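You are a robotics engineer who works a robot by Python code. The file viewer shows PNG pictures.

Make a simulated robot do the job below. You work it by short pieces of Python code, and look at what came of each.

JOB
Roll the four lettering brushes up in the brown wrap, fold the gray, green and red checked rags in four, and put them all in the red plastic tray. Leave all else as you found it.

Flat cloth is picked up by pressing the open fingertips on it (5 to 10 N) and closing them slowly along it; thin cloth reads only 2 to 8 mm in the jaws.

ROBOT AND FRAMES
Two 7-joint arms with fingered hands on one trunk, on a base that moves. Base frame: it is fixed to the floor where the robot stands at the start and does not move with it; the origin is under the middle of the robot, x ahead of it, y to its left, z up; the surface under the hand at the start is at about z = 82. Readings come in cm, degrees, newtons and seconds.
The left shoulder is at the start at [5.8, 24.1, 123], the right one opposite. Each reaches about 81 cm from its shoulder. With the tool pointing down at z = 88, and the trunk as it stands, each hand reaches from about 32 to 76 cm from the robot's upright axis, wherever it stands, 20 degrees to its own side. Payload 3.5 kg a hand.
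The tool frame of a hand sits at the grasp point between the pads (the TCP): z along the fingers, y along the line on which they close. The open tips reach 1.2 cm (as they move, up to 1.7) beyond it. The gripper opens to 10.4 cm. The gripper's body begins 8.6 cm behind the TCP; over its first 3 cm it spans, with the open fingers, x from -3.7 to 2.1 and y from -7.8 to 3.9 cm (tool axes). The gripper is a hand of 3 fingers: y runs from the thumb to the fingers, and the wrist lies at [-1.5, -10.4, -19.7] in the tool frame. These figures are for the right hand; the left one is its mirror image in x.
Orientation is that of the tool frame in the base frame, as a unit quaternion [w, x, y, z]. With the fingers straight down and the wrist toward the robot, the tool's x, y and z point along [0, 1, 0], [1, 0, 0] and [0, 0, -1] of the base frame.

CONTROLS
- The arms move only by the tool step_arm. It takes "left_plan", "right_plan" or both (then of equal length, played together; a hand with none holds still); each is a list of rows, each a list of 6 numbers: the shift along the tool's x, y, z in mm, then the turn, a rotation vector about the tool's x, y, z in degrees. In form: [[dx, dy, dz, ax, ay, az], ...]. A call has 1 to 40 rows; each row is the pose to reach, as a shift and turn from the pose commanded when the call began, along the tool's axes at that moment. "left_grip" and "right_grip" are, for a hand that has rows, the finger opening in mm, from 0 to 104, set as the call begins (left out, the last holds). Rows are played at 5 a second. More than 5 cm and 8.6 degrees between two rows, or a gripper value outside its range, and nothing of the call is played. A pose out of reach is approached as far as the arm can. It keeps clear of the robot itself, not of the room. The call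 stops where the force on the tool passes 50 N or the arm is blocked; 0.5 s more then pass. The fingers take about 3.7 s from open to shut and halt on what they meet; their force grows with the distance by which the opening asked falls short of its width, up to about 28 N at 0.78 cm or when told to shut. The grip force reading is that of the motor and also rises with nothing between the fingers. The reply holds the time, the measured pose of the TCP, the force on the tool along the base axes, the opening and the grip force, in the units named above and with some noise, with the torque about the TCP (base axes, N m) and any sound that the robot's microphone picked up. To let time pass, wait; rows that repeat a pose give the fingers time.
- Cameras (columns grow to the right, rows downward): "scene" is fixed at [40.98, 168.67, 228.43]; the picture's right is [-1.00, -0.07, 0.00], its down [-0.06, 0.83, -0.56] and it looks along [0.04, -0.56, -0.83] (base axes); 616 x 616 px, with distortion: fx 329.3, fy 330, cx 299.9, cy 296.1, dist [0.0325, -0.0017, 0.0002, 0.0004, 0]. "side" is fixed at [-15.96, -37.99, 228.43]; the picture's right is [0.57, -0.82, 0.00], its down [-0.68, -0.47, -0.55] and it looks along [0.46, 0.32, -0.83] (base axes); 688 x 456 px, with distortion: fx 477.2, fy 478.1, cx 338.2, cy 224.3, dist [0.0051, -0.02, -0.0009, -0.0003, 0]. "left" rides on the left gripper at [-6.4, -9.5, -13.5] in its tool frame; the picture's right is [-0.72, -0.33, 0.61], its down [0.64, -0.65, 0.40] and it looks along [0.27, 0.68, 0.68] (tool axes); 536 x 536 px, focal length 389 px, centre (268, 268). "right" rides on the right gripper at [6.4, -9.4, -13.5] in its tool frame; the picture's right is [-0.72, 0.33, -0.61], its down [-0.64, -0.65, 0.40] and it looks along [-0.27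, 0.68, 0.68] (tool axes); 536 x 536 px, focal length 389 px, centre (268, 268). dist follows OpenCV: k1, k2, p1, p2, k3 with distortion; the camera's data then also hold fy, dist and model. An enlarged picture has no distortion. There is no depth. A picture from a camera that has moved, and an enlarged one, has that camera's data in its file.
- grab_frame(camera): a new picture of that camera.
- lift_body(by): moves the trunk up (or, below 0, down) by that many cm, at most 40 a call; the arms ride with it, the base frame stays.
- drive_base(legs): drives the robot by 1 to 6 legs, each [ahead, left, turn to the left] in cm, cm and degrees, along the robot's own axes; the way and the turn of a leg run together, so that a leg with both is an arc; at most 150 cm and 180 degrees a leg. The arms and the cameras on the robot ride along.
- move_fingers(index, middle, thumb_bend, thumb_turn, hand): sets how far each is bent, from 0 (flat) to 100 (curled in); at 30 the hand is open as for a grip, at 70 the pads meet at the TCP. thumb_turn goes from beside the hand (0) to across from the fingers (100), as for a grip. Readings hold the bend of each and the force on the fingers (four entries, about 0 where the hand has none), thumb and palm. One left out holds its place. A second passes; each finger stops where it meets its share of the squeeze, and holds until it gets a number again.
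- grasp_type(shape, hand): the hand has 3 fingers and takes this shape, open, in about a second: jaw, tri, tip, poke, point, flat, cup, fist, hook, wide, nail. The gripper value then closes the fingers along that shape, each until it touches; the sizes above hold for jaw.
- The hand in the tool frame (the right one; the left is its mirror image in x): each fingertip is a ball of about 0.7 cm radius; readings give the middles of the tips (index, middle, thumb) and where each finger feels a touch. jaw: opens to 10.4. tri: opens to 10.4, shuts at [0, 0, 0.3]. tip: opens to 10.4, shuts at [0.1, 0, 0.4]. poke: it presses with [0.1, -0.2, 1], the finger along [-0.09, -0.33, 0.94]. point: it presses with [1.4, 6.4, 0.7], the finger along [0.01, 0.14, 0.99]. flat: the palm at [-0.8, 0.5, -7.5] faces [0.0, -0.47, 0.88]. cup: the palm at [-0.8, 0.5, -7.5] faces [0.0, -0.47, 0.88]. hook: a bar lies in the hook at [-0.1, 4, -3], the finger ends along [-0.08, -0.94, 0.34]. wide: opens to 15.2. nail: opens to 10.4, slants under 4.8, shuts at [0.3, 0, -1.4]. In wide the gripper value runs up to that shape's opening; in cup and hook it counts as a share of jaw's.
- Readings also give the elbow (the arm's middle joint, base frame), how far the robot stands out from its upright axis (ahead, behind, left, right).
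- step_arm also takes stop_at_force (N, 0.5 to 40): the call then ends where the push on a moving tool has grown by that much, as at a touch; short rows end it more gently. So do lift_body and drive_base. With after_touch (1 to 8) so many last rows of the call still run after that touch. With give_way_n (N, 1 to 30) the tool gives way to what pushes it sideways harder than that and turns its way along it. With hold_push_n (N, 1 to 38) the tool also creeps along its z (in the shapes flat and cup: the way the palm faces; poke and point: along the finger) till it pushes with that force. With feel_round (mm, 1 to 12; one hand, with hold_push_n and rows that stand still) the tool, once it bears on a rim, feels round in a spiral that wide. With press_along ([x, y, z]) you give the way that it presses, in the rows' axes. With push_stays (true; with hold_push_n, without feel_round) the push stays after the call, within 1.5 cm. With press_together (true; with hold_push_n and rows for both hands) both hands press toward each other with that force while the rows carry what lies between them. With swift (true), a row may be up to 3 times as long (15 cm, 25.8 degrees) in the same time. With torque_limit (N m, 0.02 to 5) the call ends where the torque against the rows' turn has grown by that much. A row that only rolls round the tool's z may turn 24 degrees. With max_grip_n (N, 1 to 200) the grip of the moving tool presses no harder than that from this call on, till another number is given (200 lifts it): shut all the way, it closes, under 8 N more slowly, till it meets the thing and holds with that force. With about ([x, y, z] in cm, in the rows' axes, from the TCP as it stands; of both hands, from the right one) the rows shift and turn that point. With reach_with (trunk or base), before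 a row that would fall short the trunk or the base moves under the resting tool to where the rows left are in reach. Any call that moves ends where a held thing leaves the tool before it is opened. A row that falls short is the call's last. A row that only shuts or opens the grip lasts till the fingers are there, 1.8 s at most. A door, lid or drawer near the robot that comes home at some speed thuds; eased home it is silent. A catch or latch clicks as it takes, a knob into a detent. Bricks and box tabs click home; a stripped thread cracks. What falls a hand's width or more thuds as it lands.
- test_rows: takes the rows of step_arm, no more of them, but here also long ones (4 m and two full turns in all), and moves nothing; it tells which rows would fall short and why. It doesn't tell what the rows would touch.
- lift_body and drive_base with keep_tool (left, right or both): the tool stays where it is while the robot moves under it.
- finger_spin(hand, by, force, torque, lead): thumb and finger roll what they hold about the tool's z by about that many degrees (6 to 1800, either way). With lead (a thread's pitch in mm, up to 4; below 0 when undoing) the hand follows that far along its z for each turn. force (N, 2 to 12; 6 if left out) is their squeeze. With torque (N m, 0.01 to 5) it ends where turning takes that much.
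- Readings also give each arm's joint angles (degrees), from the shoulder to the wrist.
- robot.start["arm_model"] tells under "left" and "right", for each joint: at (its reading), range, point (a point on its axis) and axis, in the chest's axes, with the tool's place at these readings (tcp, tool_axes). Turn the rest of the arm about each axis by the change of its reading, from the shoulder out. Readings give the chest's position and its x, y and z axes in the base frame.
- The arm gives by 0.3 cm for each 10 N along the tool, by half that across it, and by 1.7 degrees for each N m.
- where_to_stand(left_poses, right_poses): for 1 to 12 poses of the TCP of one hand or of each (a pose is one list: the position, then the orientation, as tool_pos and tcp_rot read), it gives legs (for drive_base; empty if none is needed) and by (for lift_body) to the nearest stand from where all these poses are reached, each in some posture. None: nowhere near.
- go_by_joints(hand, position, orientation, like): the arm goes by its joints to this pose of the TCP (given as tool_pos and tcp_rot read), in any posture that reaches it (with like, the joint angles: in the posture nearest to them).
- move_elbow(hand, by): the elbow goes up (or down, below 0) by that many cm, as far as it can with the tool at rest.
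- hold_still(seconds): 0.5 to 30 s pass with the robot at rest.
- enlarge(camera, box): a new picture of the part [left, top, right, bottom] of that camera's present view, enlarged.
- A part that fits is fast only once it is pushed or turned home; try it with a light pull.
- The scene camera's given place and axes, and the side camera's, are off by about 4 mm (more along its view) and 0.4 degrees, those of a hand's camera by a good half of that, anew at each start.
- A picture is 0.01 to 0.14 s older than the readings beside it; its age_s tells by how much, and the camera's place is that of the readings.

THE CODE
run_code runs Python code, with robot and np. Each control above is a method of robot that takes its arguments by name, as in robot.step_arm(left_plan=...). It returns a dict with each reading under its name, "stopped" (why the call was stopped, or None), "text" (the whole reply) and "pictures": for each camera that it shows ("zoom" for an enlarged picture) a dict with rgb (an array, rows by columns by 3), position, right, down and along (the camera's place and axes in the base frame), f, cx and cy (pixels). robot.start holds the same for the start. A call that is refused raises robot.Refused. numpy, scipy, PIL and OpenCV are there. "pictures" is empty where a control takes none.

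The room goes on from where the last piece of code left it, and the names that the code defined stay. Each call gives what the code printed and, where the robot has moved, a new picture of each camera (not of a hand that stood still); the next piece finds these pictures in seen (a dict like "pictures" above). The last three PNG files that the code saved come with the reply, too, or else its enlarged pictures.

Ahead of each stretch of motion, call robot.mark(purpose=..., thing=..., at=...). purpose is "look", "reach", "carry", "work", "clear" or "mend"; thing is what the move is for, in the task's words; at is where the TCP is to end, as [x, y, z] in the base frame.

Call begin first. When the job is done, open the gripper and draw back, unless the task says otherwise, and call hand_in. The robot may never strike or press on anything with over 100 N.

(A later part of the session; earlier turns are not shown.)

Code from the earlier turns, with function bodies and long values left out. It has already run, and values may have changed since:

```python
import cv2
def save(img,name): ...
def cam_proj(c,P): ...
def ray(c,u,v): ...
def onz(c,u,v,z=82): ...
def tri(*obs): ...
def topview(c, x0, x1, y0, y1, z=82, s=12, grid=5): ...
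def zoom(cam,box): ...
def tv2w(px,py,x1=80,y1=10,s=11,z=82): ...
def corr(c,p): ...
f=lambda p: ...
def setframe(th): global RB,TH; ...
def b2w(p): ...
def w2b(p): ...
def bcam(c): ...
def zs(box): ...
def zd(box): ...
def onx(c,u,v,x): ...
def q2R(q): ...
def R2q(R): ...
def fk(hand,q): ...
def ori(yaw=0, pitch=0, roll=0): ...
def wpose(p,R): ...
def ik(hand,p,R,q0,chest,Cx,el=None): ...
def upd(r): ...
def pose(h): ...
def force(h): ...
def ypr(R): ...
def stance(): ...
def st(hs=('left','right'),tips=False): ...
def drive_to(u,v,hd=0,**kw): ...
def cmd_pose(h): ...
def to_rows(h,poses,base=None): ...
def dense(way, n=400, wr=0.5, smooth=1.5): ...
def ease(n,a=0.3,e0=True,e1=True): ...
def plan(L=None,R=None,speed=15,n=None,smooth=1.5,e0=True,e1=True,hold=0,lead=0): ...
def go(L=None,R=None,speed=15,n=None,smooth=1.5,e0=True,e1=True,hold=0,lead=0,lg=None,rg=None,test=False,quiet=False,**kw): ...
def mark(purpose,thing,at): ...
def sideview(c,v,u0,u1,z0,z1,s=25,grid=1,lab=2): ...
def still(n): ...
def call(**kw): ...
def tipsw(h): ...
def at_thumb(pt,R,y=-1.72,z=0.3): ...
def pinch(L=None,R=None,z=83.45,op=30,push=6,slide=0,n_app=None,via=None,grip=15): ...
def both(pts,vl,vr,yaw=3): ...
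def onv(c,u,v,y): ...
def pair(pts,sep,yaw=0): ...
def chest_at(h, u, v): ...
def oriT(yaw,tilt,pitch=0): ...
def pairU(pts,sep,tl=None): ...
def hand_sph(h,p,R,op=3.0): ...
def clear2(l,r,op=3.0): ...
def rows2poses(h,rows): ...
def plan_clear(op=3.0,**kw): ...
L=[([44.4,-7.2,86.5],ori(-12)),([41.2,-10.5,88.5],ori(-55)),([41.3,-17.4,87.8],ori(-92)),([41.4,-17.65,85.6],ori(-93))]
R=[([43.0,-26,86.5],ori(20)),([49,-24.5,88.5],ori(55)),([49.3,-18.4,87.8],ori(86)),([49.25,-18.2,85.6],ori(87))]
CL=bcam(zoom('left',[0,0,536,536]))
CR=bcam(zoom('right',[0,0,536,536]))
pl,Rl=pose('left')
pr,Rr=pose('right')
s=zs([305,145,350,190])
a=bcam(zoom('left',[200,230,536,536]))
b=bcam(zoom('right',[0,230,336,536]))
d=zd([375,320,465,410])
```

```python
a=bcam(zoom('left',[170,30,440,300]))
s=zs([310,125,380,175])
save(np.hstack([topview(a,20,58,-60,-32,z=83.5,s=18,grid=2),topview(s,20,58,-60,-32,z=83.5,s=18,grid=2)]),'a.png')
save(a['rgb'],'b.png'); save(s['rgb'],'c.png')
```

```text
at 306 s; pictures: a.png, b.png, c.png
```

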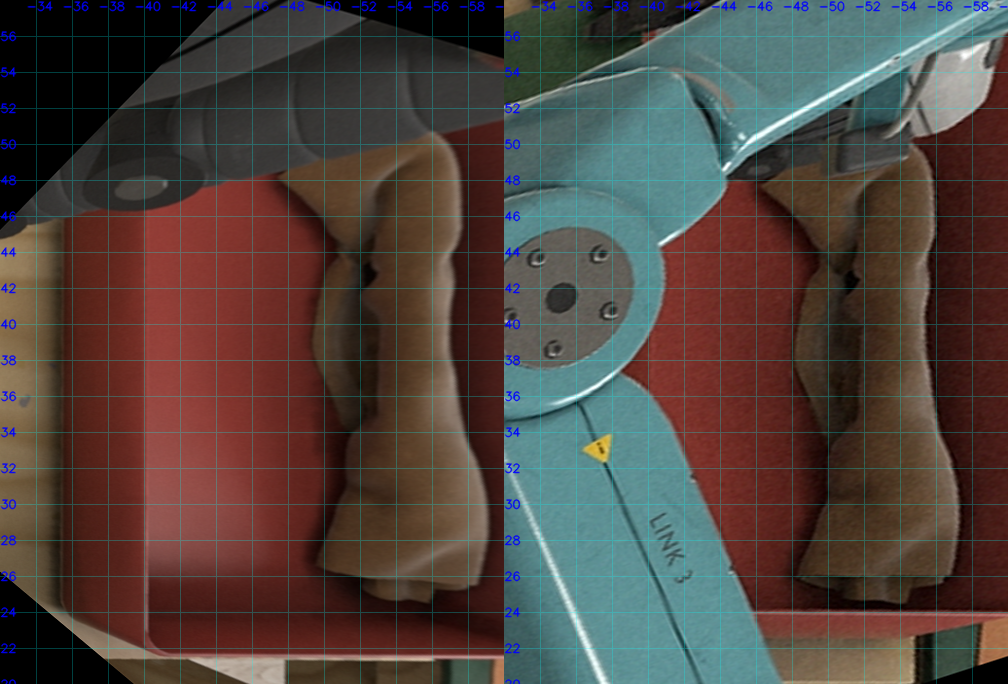

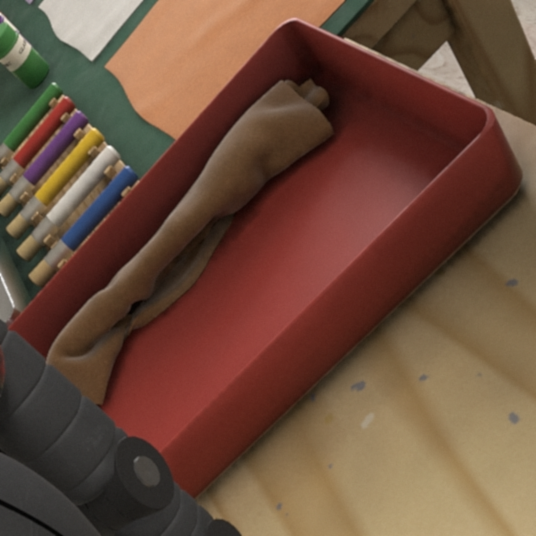

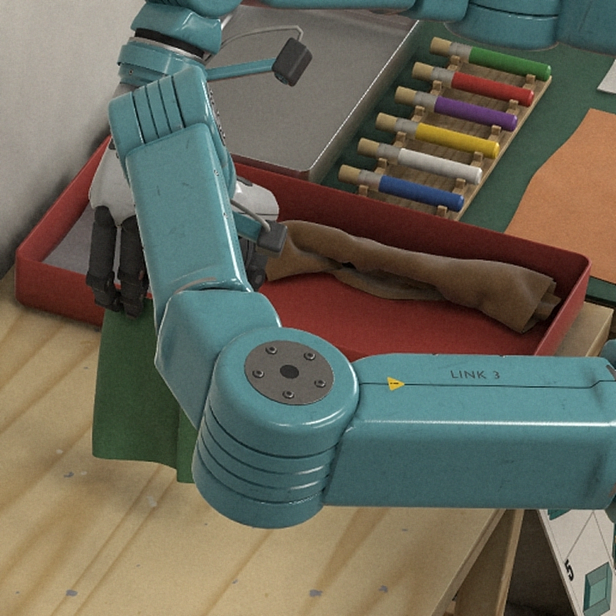

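```python
mark('carry','green rag',[44.4,-48,85])
P=[(-30,98.0),(-38.5,94.5),(-42.5,91.2),(-45.8,87.6),(-48.0,85.1)]
L=[([40.45,v,z],ori(-90.5)) for v,z in P]; R=[([48.4,v,z],ori(89.5)) for v,z in P]
print(plan_clear(op=0,L=L,R=R,speed=11))
r=go(L=L,R=R,speed=11,test=True)
if 'every row is in reach' in r['text']:
    go(L=L,R=R,speed=11)
    s=zs([310,125,380,175]); save(s['rgb'],'a.png')
    a=bcam(zoom('left',[200,200,536,536]));b=bcam(zoom('right',[0,200,336,536]))
    save(np.clip(np.hstack([a['rgb'],b['rgb']])*1.3,0,255).astype(np.uint8),'b.png')
    d=zd([430,356,530,456]); save(d['rgb'],'c.png')
```

```text
[1.6 1.6 1.6 1.6 1.6 1.5 1.5 1.5 1.5 1.5 1.5 1.5 1.5 1.5 1.5 1.5 1.5 1.5 1.5 1.5 1.5 1.5]
22 rows: every row is in reach
left fingertips at the last pose, as now bent (base frame): [[19.1, -59.2, 84.8], [20.8, -60.3, 84.7], [20.5, -58.4, 84.7]]
right fingertips at the last pose, as now bent (base frame): [[27.4, -61.9, 84.8], [28.8, -62.6, 84.8], [27.4, -63.5, 84.9]]
t 310.5 stopped None
  left [ 40.45 -48.02  85.1 ] ypr [-90.6   0.3   0.1] F [ 2.93 -0.89  0.5 ] w 0.0 g 14.6 ff [0.0, 0.0, 0.1, 0.0, 0.0, 0.0] q [95.0, -14.3, -93.5, 55.4, 101.3, -50.3, -27.1] el [ 30. -12. 108.]
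  right [ 48.57 -48.11  85.17] ypr [89.9 -0.2 -0.2] F [-3.26  0.65 -0.2 ] w 0.0 g 15.4 ff [0.0, 0.1, 0.1, 0.0, 0.0, 0.0] q [81.6, 43.8, -67.9, 75.4, 106.7, -76.3, -64.6] el [ 24. -69. 104.]
at 311 s; pictures: scene, right, left, side, a.png, b.png, c.png
```

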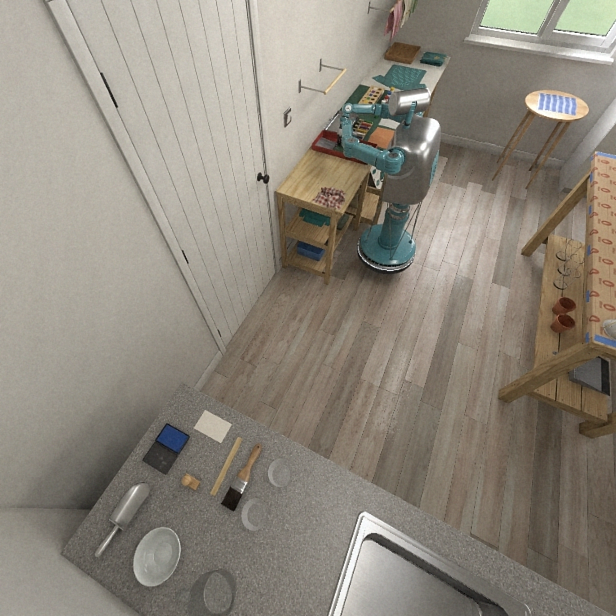

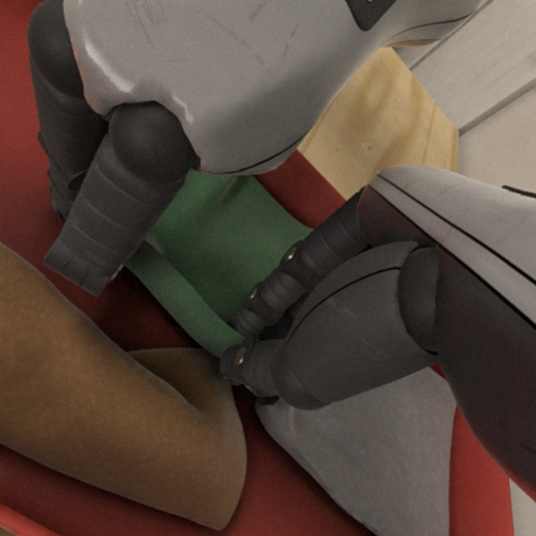

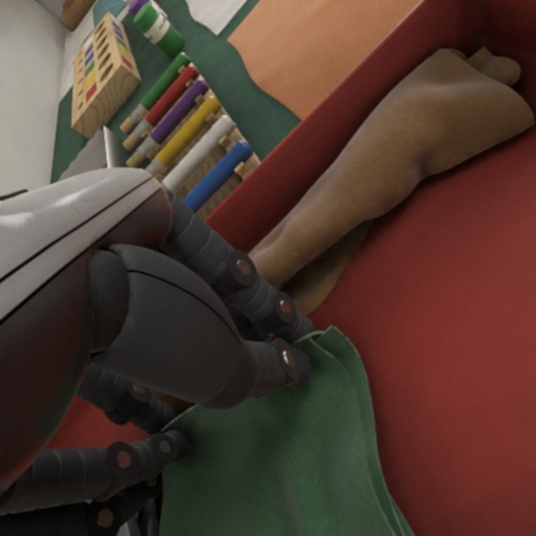

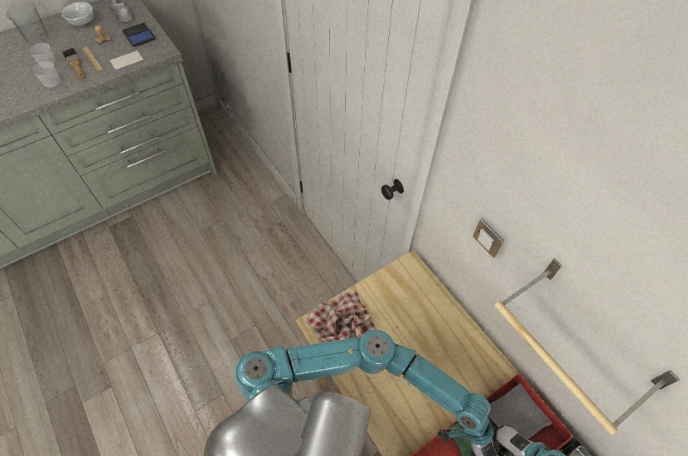

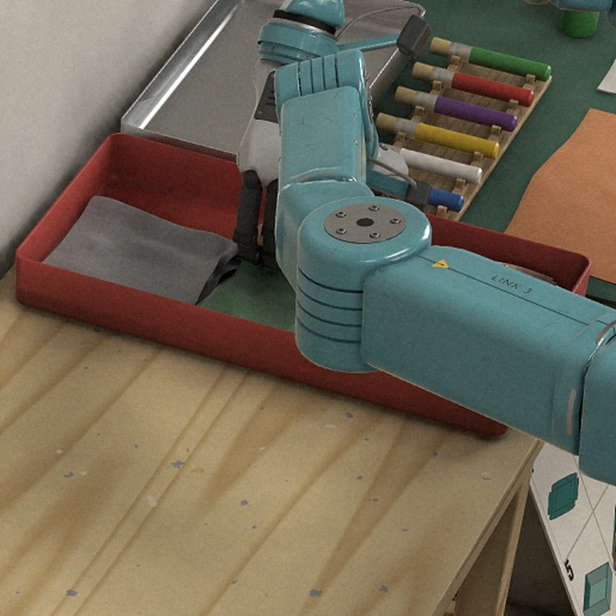

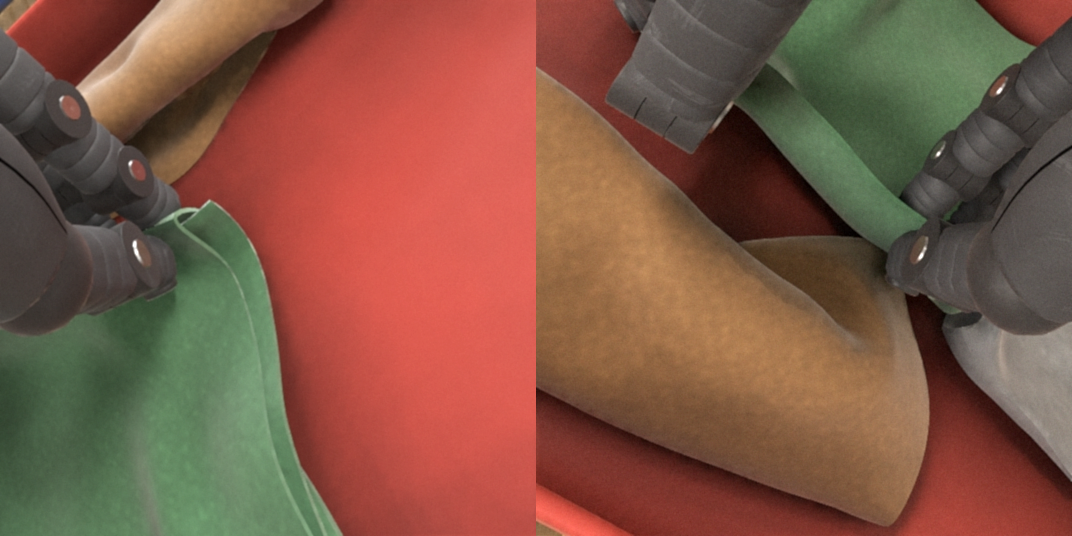

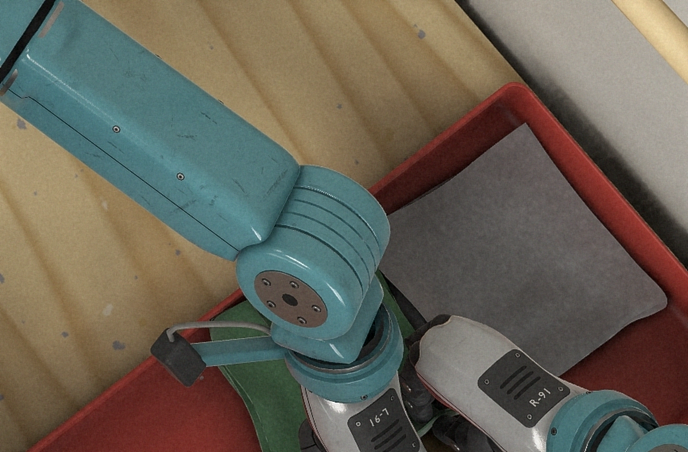

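```python
print(onz(d,212,345,83.3),onz(d,245,300,83.3))
mark('clear','green rag',[44.4,-48.6,89])
pl,Rl=pose('left'); pr,Rr=pose('right')
go(L=[(pl+[0.1,-0.4,-0.2],Rl)],R=[(pr+[-0.15,-0.4,-0.2],Rr)],n=4,lg=17,rg=17,hold=1,quiet=True)
go(L=[(pl+[0.1,-0.9,0.5],Rl),(pl+[0,-0.9,3.5],Rl)],R=[(pr+[-0.15,-0.9,0.5],Rr),(pr+[0,-0.9,3.5],Rr)],speed=7,smooth=0.5)
s=zs([315,135,365,170]); save(s['rgb'],'a.png')
a=bcam(zoom('left',[200,200,536,536]));b=bcam(zoom('right',[0,200,336,536]))
save(np.clip(np.hstack([a['rgb'],b['rgb']])*1.3,0,255).astype(np.uint8),'b.png')
```

```text
[ 39.91 -37.56  83.3 ] [ 43.42 -36.71  83.3 ]
t 314.3 stopped None
  left [ 40.49 -48.9   88.55] ypr [-90.6   0.4  -0. ] F [-0.04 -0.45 -0.1 ] w 1.73 g 0.0 ff [0.0, 0.0, 0.0, 0.0, 0.0, 0.0] q [98.0, -16.1, -90.5, 53.6, 102.1, -53.9, -26.4] el [ 30. -13. 109.]
  right [ 48.53 -48.97  88.65] ypr [89.9 -0.2 -0.2] F [ 0.39 -0.17  0.4 ] w 1.82 g 0.0 ff [0.0, 0.0, 0.1, 0.0, 0.1, 0.1] q [84.4, 45.0, -66.0, 76.3, 107.5, -80.1, -62.8] el [ 24. -70. 105.]
at 314 s; pictures: scene, right, left, side, a.png, b.png
```

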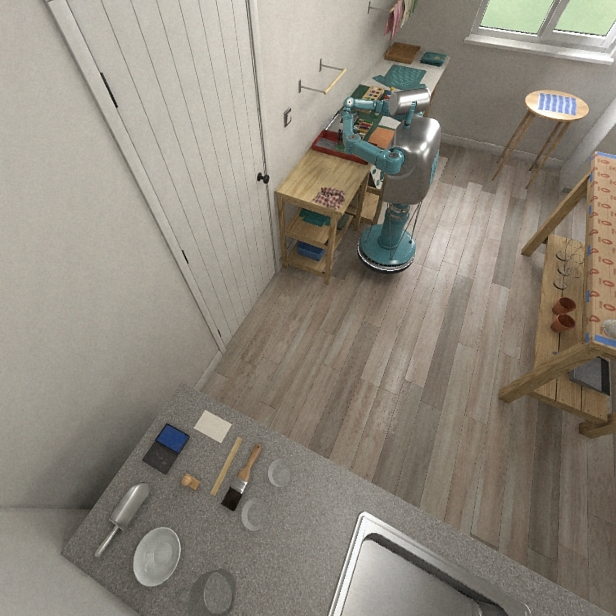

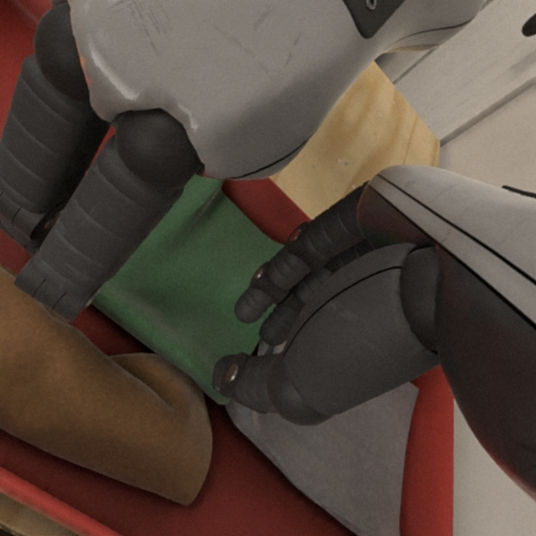

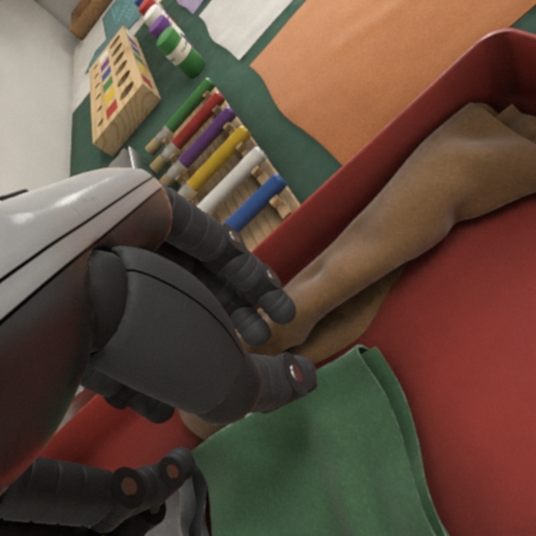

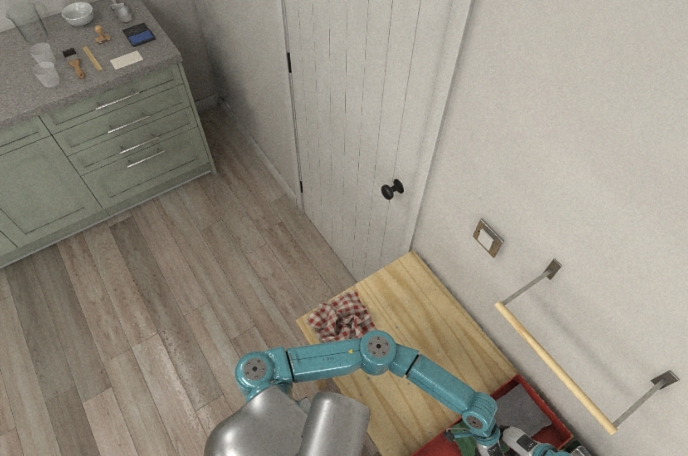

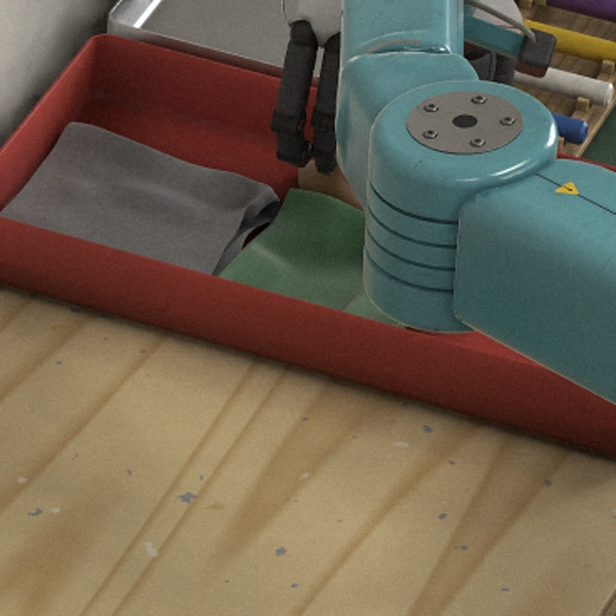

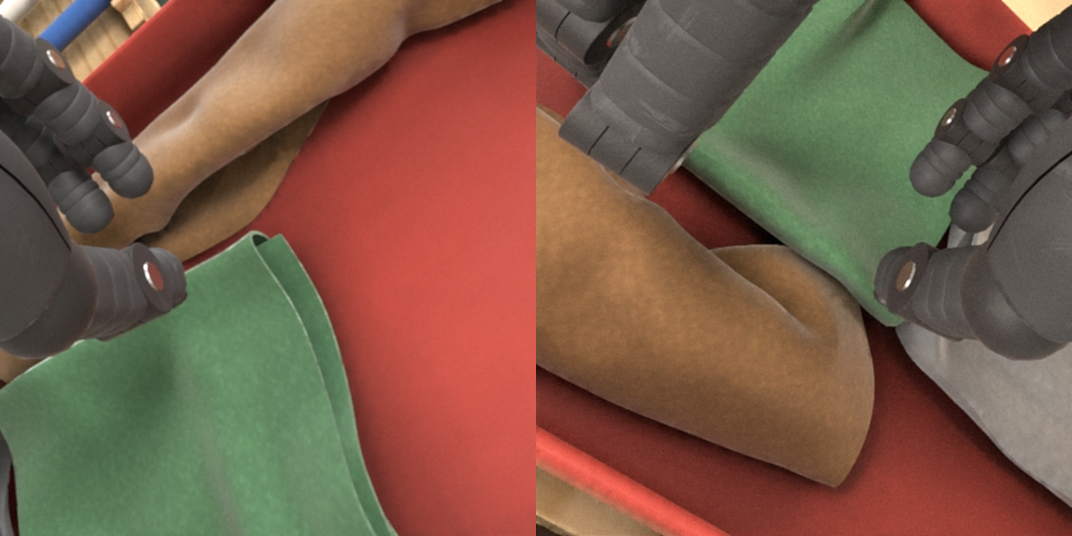

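```python
k=zd([300,285,385,345]); ks=zs([308,180,350,214])
save(k['rgb'],'b.png'); save(ks['rgb'],'c.png')
save(np.hstack([topview(k,19,47,-8,20,z=82.15,s=22,grid=2),topview(ks,19,47,-8,20,z=82.15,s=22,grid=2)]),'a.png')
```

```text
at 314 s; pictures: b.png, c.png, a.png
```

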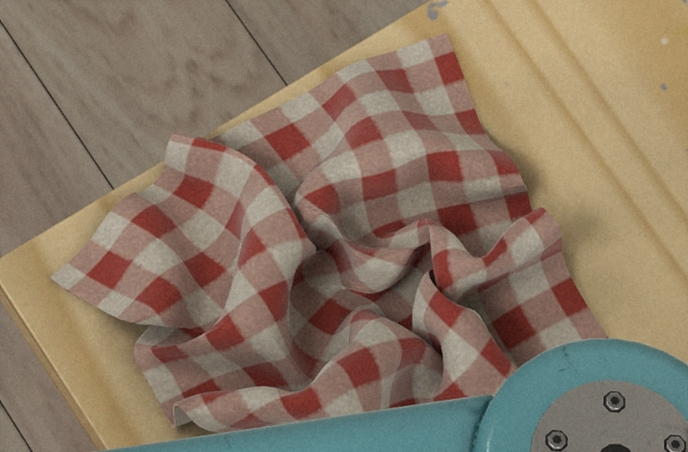

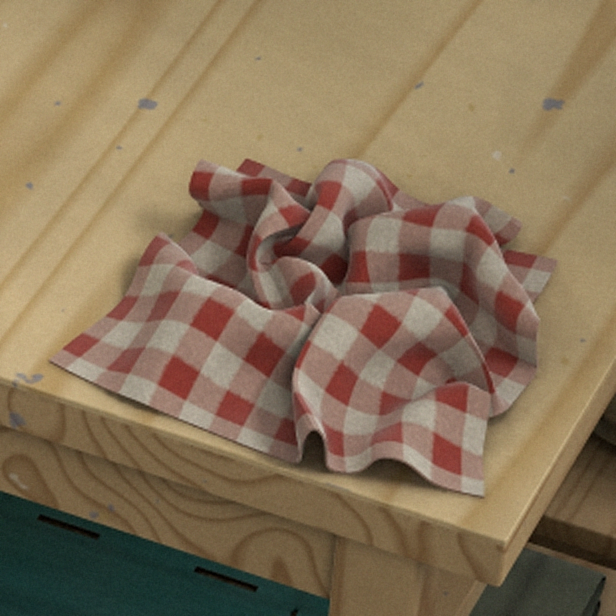

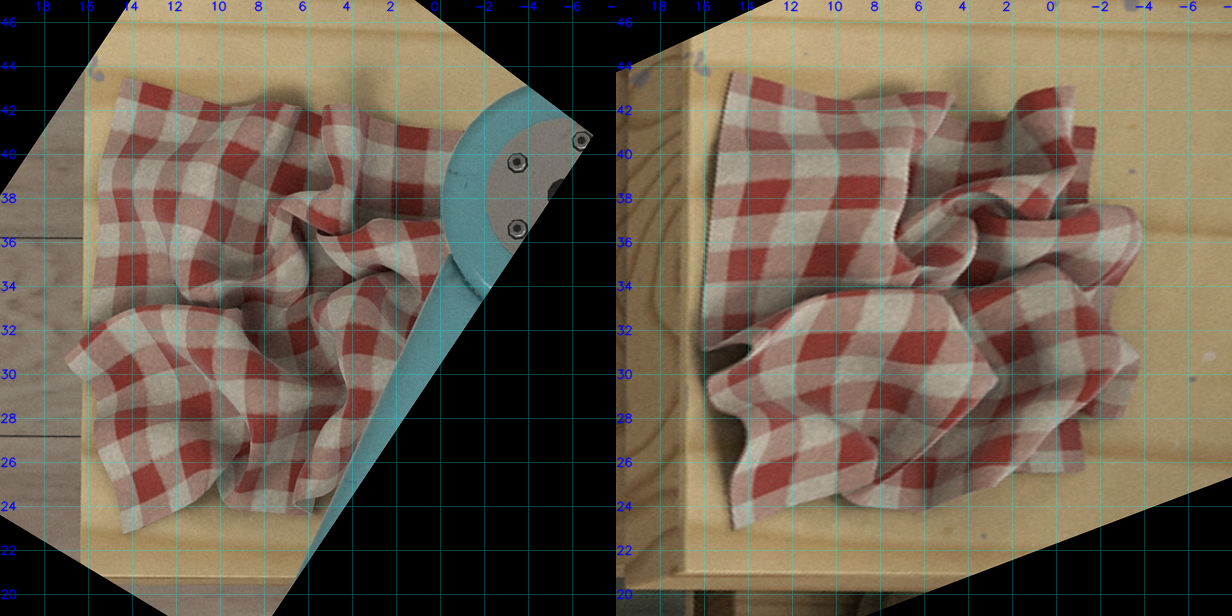

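```python
L=[([40,-46,93],ori(-88)),([35,-28,95],ori(-60)),([33.5,-8,94],ori(-22)),([33.5,-3.8,92],ori(-14))]
R=[([48.5,-47,93],ori(88)),([45,-38,95],ori(66)),([36.5,-21,94],ori(34)),([35,-16.8,92],ori(28))]
print(plan_clear(L=L,R=R,speed=18))
go(L=L,R=R,speed=18,test=True)
def test_poses(Lp,Rp):
    r=robot.test_rows(left_plan=to_rows('left',[(np.array(p,float),Rr) for p,Rr in Lp]),right_plan=to_rows('right',[(np.array(p,float),Rr) for p,Rr in Rp])); print(r['text'].split('\nleft fingertips')[0])
test_poses(L+[([32.5,-3.8,83.4],ori(-14)),([38,-4,100],ori(-14)),([40,-6,113],ori(-14))],R+[([34.5,-16.8,83.4],ori(28)),([38,-24,100],ori(28)),([40,-29,113],ori(28))])
test_poses(L+[([32.5,-3.8,83.4],ori(-14))],R+[([33.8,-15.5,83.4],ori(70))])
```

```text
[1.6 1.8 2.1 2.5 2.6 2.7 2.9 3.2 3.3 3.1 2.7 2.6 2.8 3.6 4.5 4.9 4.2 3.7 3.5]
19 rows: left hand would fall short: row 16, 17, 18, 19 (row 16: joint 4 at its end (1 is at the shoulder); short by 2.3 cm and 4.0 degrees; the last pose is in reach with the trunk moved by 5.0 cm; with reach_with the robot looks for a place from which the rows are in reach)
left fingertips at the last pose, as now bent (base frame): [[30.5, -17.2, 91.8], [31.4, -15.8, 91.8], [28.2, -14.8, 91.9]]
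right fingertips at the last pose, as now bent (base frame): [[28.1, -27.6, 91.6], [28.2, -29.3, 91.6], [24.9, -28.6, 91.7]]
left hand would fall short: row 3, 4, 5, 6 (row 3: joint 4 at its end (1 is at the shoulder); short by 1.8 cm and 3.0 degrees; another posture of the arm reaches the last pose; with reach_with the robot looks for a place from which the rows are in reach)
left hand would fall short: row 3, 4, 5 (row 3: joint 4 at its end (1 is at the shoulder); short by 1.8 cm and 3.0 degrees; the last pose is in reach with the trunk moved by 5.0 cm; with reach_with the robot looks for a place from which the rows are in reach)
at 314 s; pictures: scene, side
```

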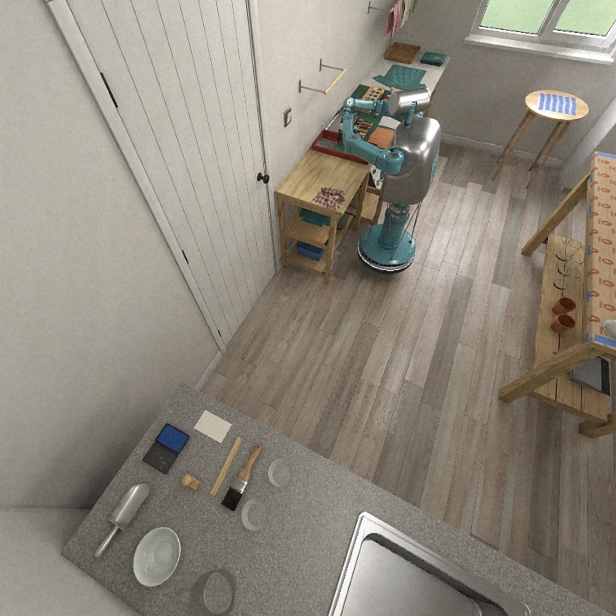

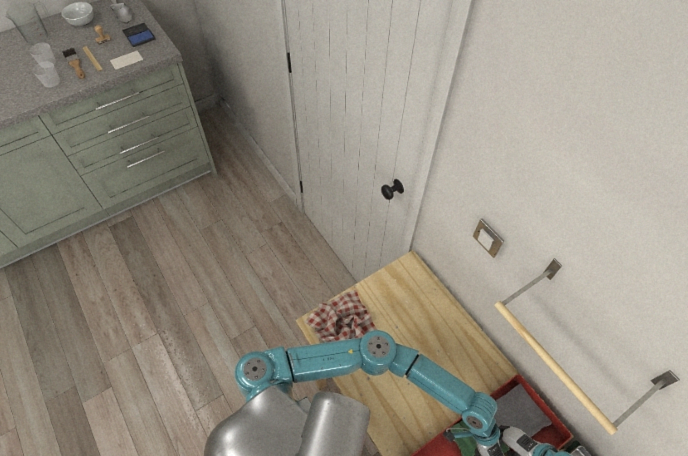

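```python
L=[([40.5,-46,93],ori(-88)),([39,-28,95],ori(-60)),([38.7,-8,94],ori(-22)),([38.7,-3.8,92],ori(-14))]
R=[([48.7,-47,93],ori(88)),([48,-38,95],ori(66)),([42,-21,94],ori(34)),([40.5,-16.8,92],ori(28))]
print(plan_clear(L=L,R=R,speed=18))
r=go(L=L,R=R,speed=18,test=True)
if 'every row is in reach' in r['text']:
    mark('reach','red checked rag',[26.5,6,83.5])
    go(L=L,R=R,speed=18,lg=28,rg=28)
    k0=zd([300,285,385,360]); save(k0['rgb'],'a.png')
    drive_to(-21,-10,0); st()
    cl=bcam(zoom('left',[130,130,536,536])); cr=bcam(zoom('right',[0,130,406,536]))
    save(np.hstack([cl['rgb'],cr['rgb']]),'b.png')
    save(np.hstack([topview(cl,19,41,-6,18,z=82.15,s=25,grid=2),topview(cr,19,41,-6,18,z=82.15,s=25,grid=2)]),'c.png')
```

```text
[1.6 1.7 1.9 2.2 2.4 2.7 3.1 3.3 3.1 2.9 2.7 2.9 3.5 4.4 5.1 4.3 3.8 3.5]
18 rows: every row is in reach
left fingertips at the last pose, as now bent (base frame): [[35.4, -19.1, 91.8], [36.3, -17.6, 91.8], [33.0, -16.7, 91.9]]
right fingertips at the last pose, as now bent (base frame): [[33.2, -29.7, 91.6], [33.3, -31.4, 91.6], [30.0, -30.6, 91.7]]
t 318.3 stopped None
  left [38.54 -3.76 92.16] ypr [-13.7   0.1   0.1] F [-0.02 -0.76  0.2 ] w 2.69 g 0.1 ff [0.1, 0.0, 0.0, 0.1, 0.1, 0.0] q [120.4, 67.1, -109.6, 135.6, 60.2, -63.2, 63.2] el [ 15.  25. 115.]
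  right [ 40.59 -16.82  91.99] ypr [27.7 -0.1 -0.1] F [ 0.11 -0.28  0.1 ] w 2.78 g 0.0 ff [0.1, 0.0, 0.0, 0.1, 0.0, 0.0] q [96.5, 6.3, -84.0, 102.1, 51.7, -82.2, 68.1] el [ 32. -51. 109.]
leg [-13.   16.6   0. ] stance [-21.21 -10.13  -0.3 ] None
t 320.2 stopped None
  left [25.43 12.67 92.18] ypr [-13.9   0.1   0.2] F [ 0.15 -0.37  0.1 ] w 2.69 g 0.0 ff [0.1, 0.0, 0.0, 0.0, 0.0, 0.1] q [120.4, 67.0, -109.6, 135.6, 60.3, -63.3, 63.2] el [  2.  41. 115.]
  right [27.45 -0.31 92.02] ypr [27.5 -0.1 -0.1] F [ 0.2  -0.24  0.4 ] w 2.78 g 0.0 ff [0.0, 0.0, 0.1, 0.1, 0.0, 0.0] q [96.5, 6.3, -83.9, 102.0, 51.6, -82.1, 68.0] el [ 19. -34. 109.]
at 320 s; pictures: scene, right, left, side, a.png, b.png, c.png
```

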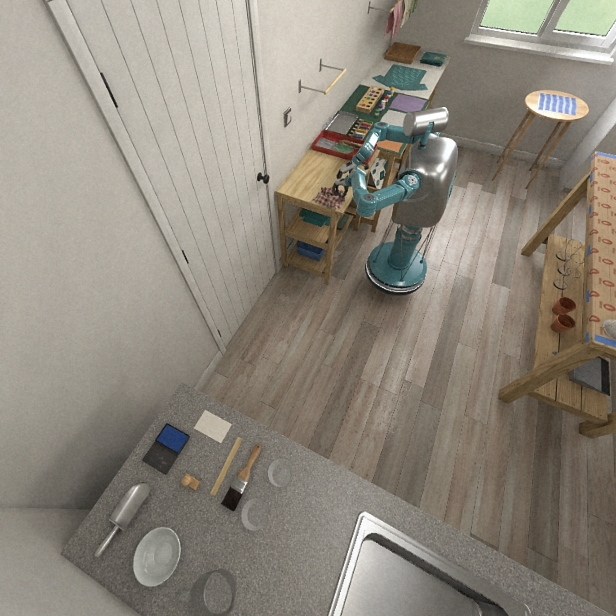

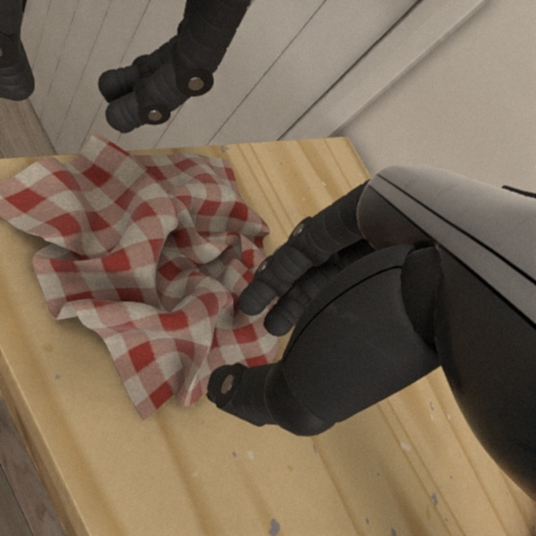

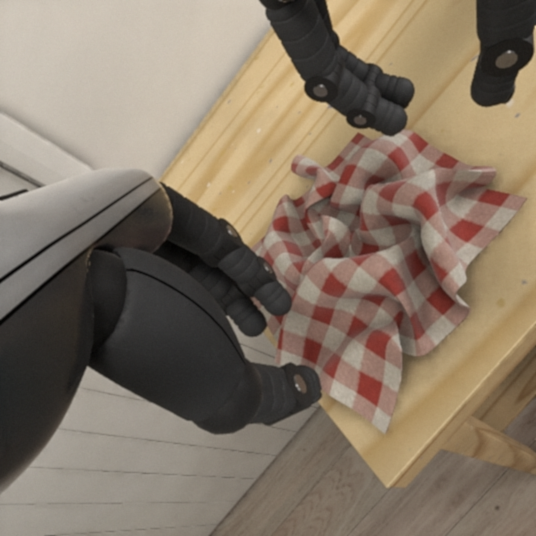

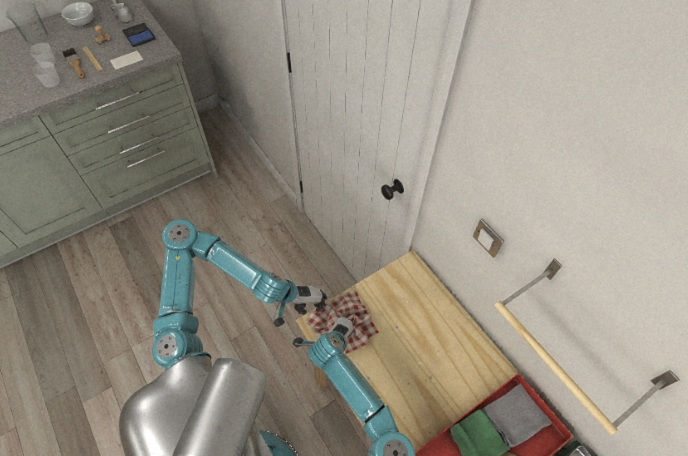

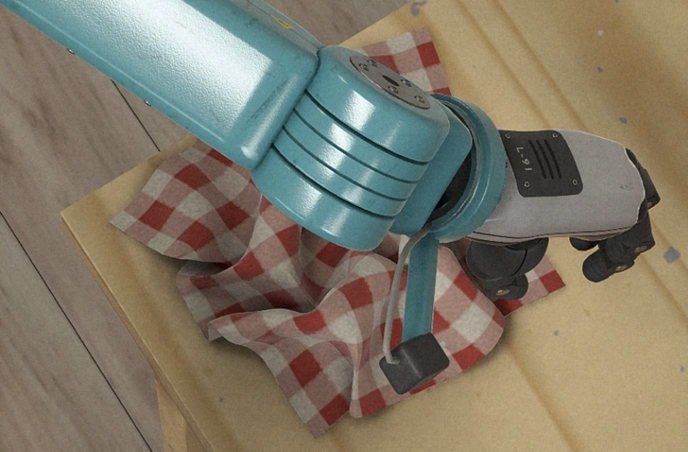

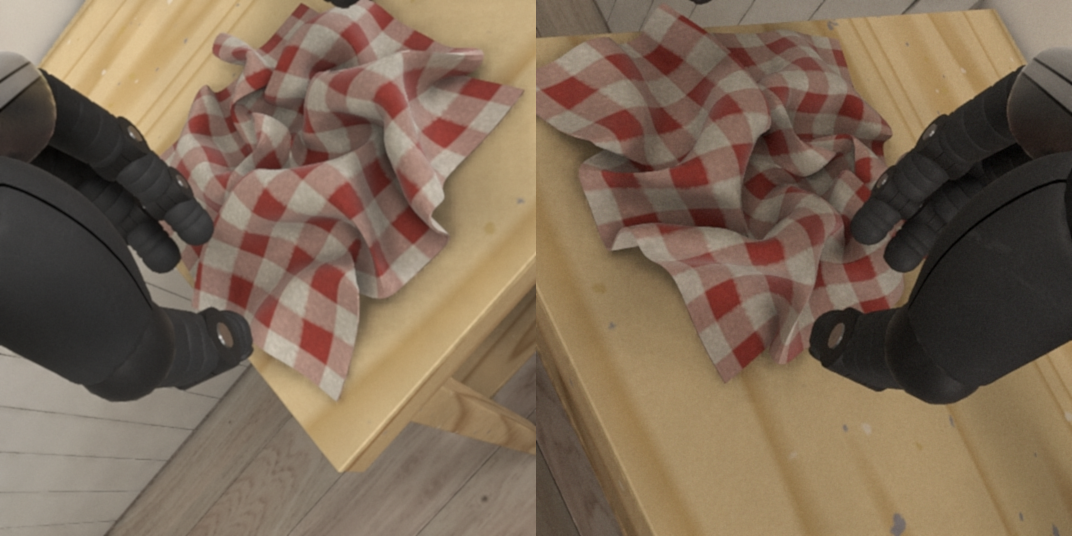

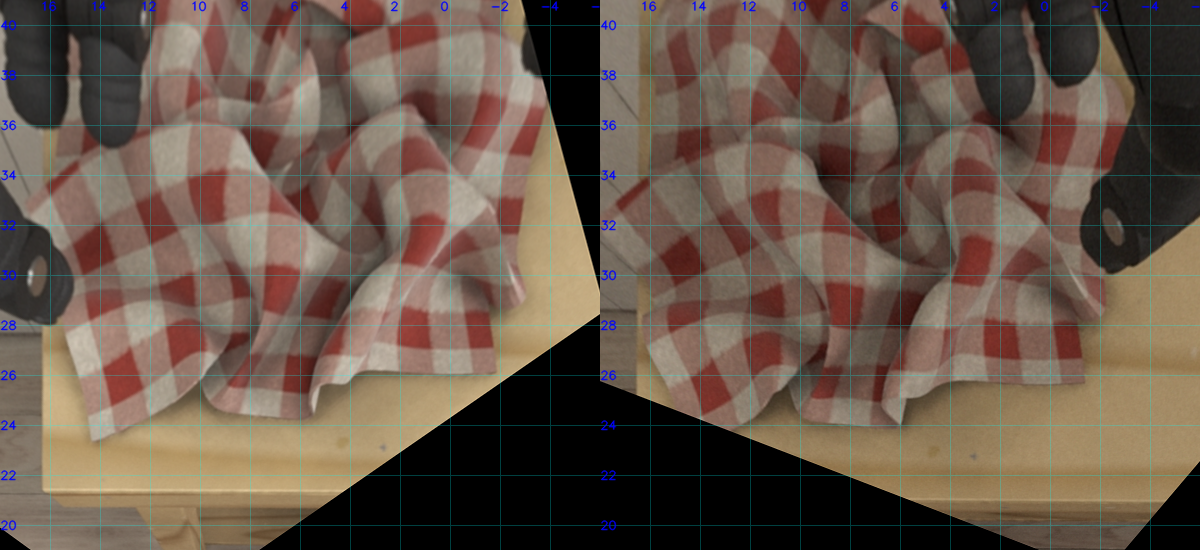

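```python
a=bcam(zoom('right',[70,270,240,440])); b=bcam(zoom('left',[400,120,536,256]))
save(np.hstack([a['rgb'],b['rgb']]),'a.png')
c_=bcam(zoom('left',[270,280,440,450])); e=bcam(zoom('right',[0,120,170,290]))
save(np.hstack([c_['rgb'],e['rgb']]),'b.png')
t=zd([430,370,560,456]); save(t['rgb'],'c.png')
```

```text
at 320 s; pictures: a.png, b.png, c.png
```

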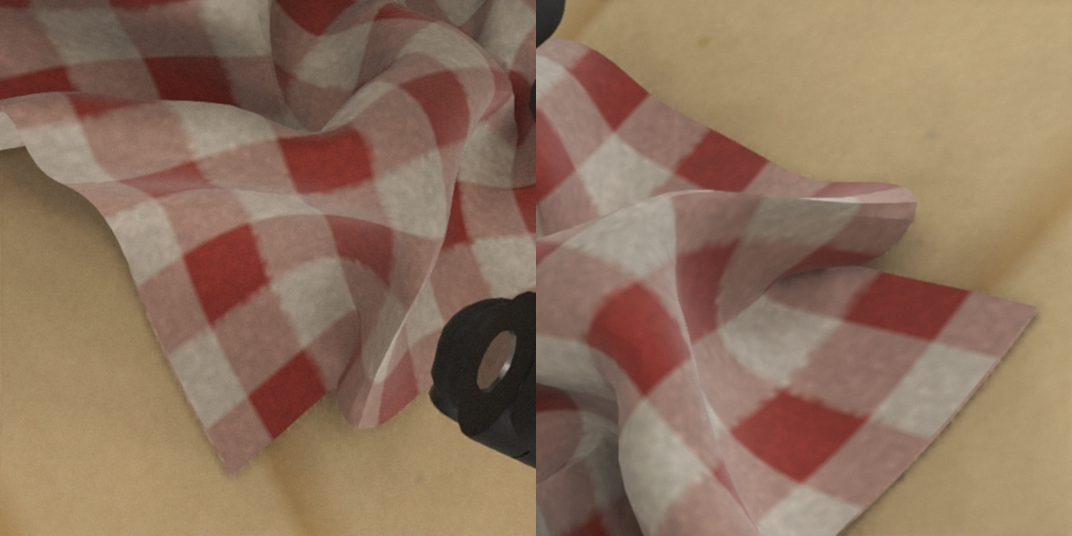

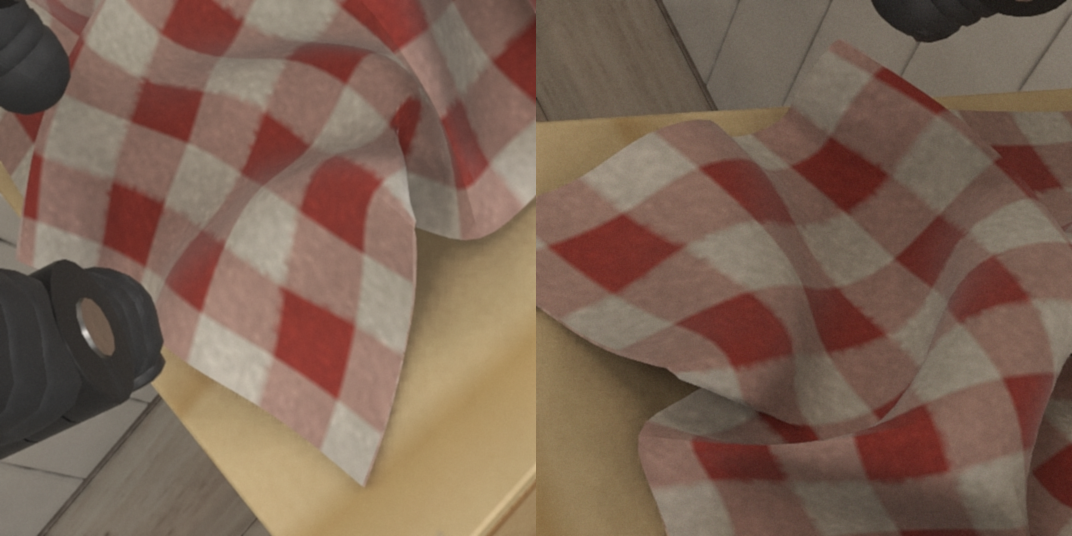

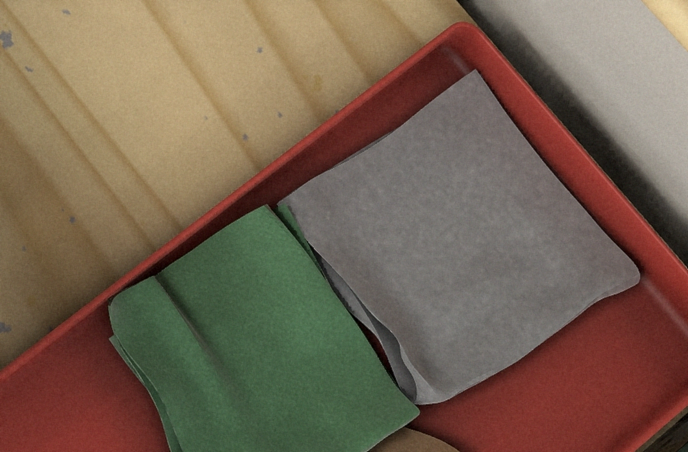

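```python
for n,p,q in [('corner',(232,473),(501,307)),('red2',(228,270),(265,435)),('dimred',(360,245),(170,265)),('redtop',(328,160),(100,335)),('ridge end',(365,425),(378,205))]:
    print(n,tri((a,*p),(b,*q)))
for n,p,q in [('red1',(313,340),(78,252)),('red2',(340,200),(200,330)),('red3',(200,270),(203,185))]:
    print(n,tri((c_,*p),(e,*q)))
YL,YR=-28,58
L=[([25.9,12.9,88.5],ori(-26)),([26.05,12.9,83.5],ori(YL))]
R=[([27.5,0.6,88.5],ori(54)),([27.55,0.9,83.5],ori(YR))]
print(plan_clear(op=2.6,L=L,R=R,speed=12))
go(L=L,R=R,speed=12,test=True)
```

```text
corner (array([25.29, -1.25, 83.53]), [0.12, 0.12])
red2 (array([26.79,  1.89, 83.65]), [0.07, 0.07])
dimred (array([27.9 ,  1.14, 86.5 ]), [0.22, 0.22])
redtop (array([27.73,  2.66, 87.05]), [0.16, 0.16])
ridge end (array([27.52, -1.81, 84.14]), [0.08, 0.08])
red1 (array([24.9 , 12.73, 83.82]), [0.15, 0.15])
red2 (array([25.77, 10.37, 84.79]), [0.15, 0.15])
red3 (array([27.06, 13.2 , 84.8 ]), [0.13, 0.13])
[3.7 4.4 5.4 5.3 4.8 4.3 4.  3.6 3.3 3.2 3.1]
11 rows: every row is in reach
left fingertips at the last pose, as now bent (base frame): [[29.8, 0.4, 83.1], [31.1, 1.5, 83.1], [27.5, 4.1, 83.2]]
right fingertips at the last pose, as now bent (base frame): [[27.3, -7.5, 83.1], [28.3, -8.9, 83.1], [24.2, -10.6, 83.2]]
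at 320 s; pictures: scene, side
```

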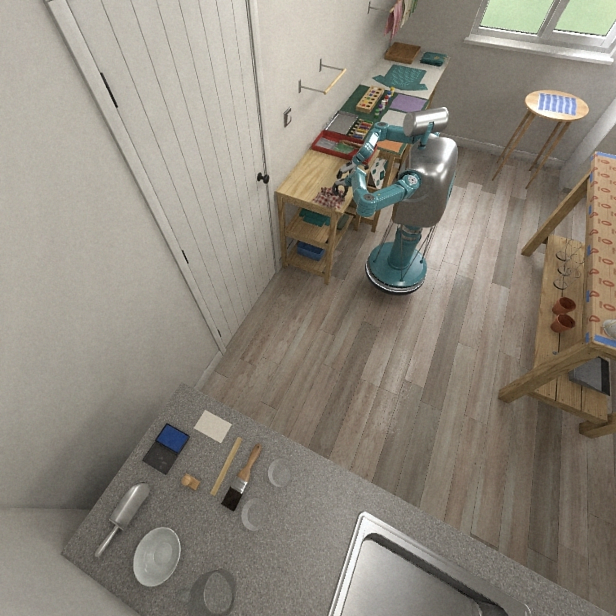

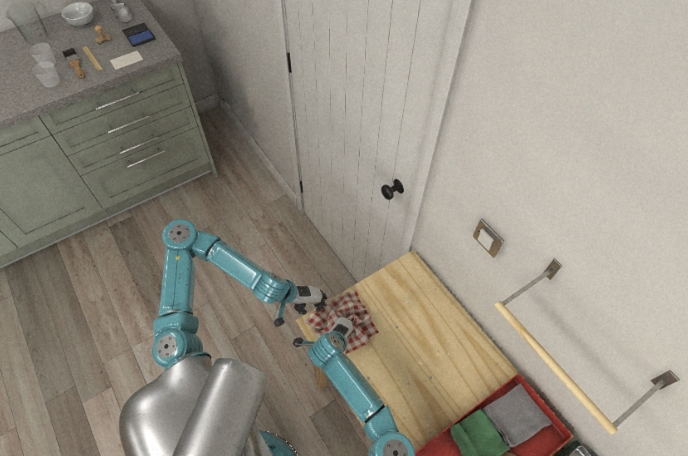

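```python
im=cv2.resize(k0['rgb'][270:452,190:420],None,fx=3,fy=3,interpolation=cv2.INTER_CUBIC); save(im,'a.png')
s=zs([328,184,348,204]); save(s['rgb'],'b.png')
save(np.hstack([topview(k0,22,36,-5,9,z=82.15,s=40,grid=1),topview(a,22,36,-5,9,z=82.15,s=40,grid=1)]),'c.png')
```

```text
at 320 s; pictures: a.png, b.png, c.png
```

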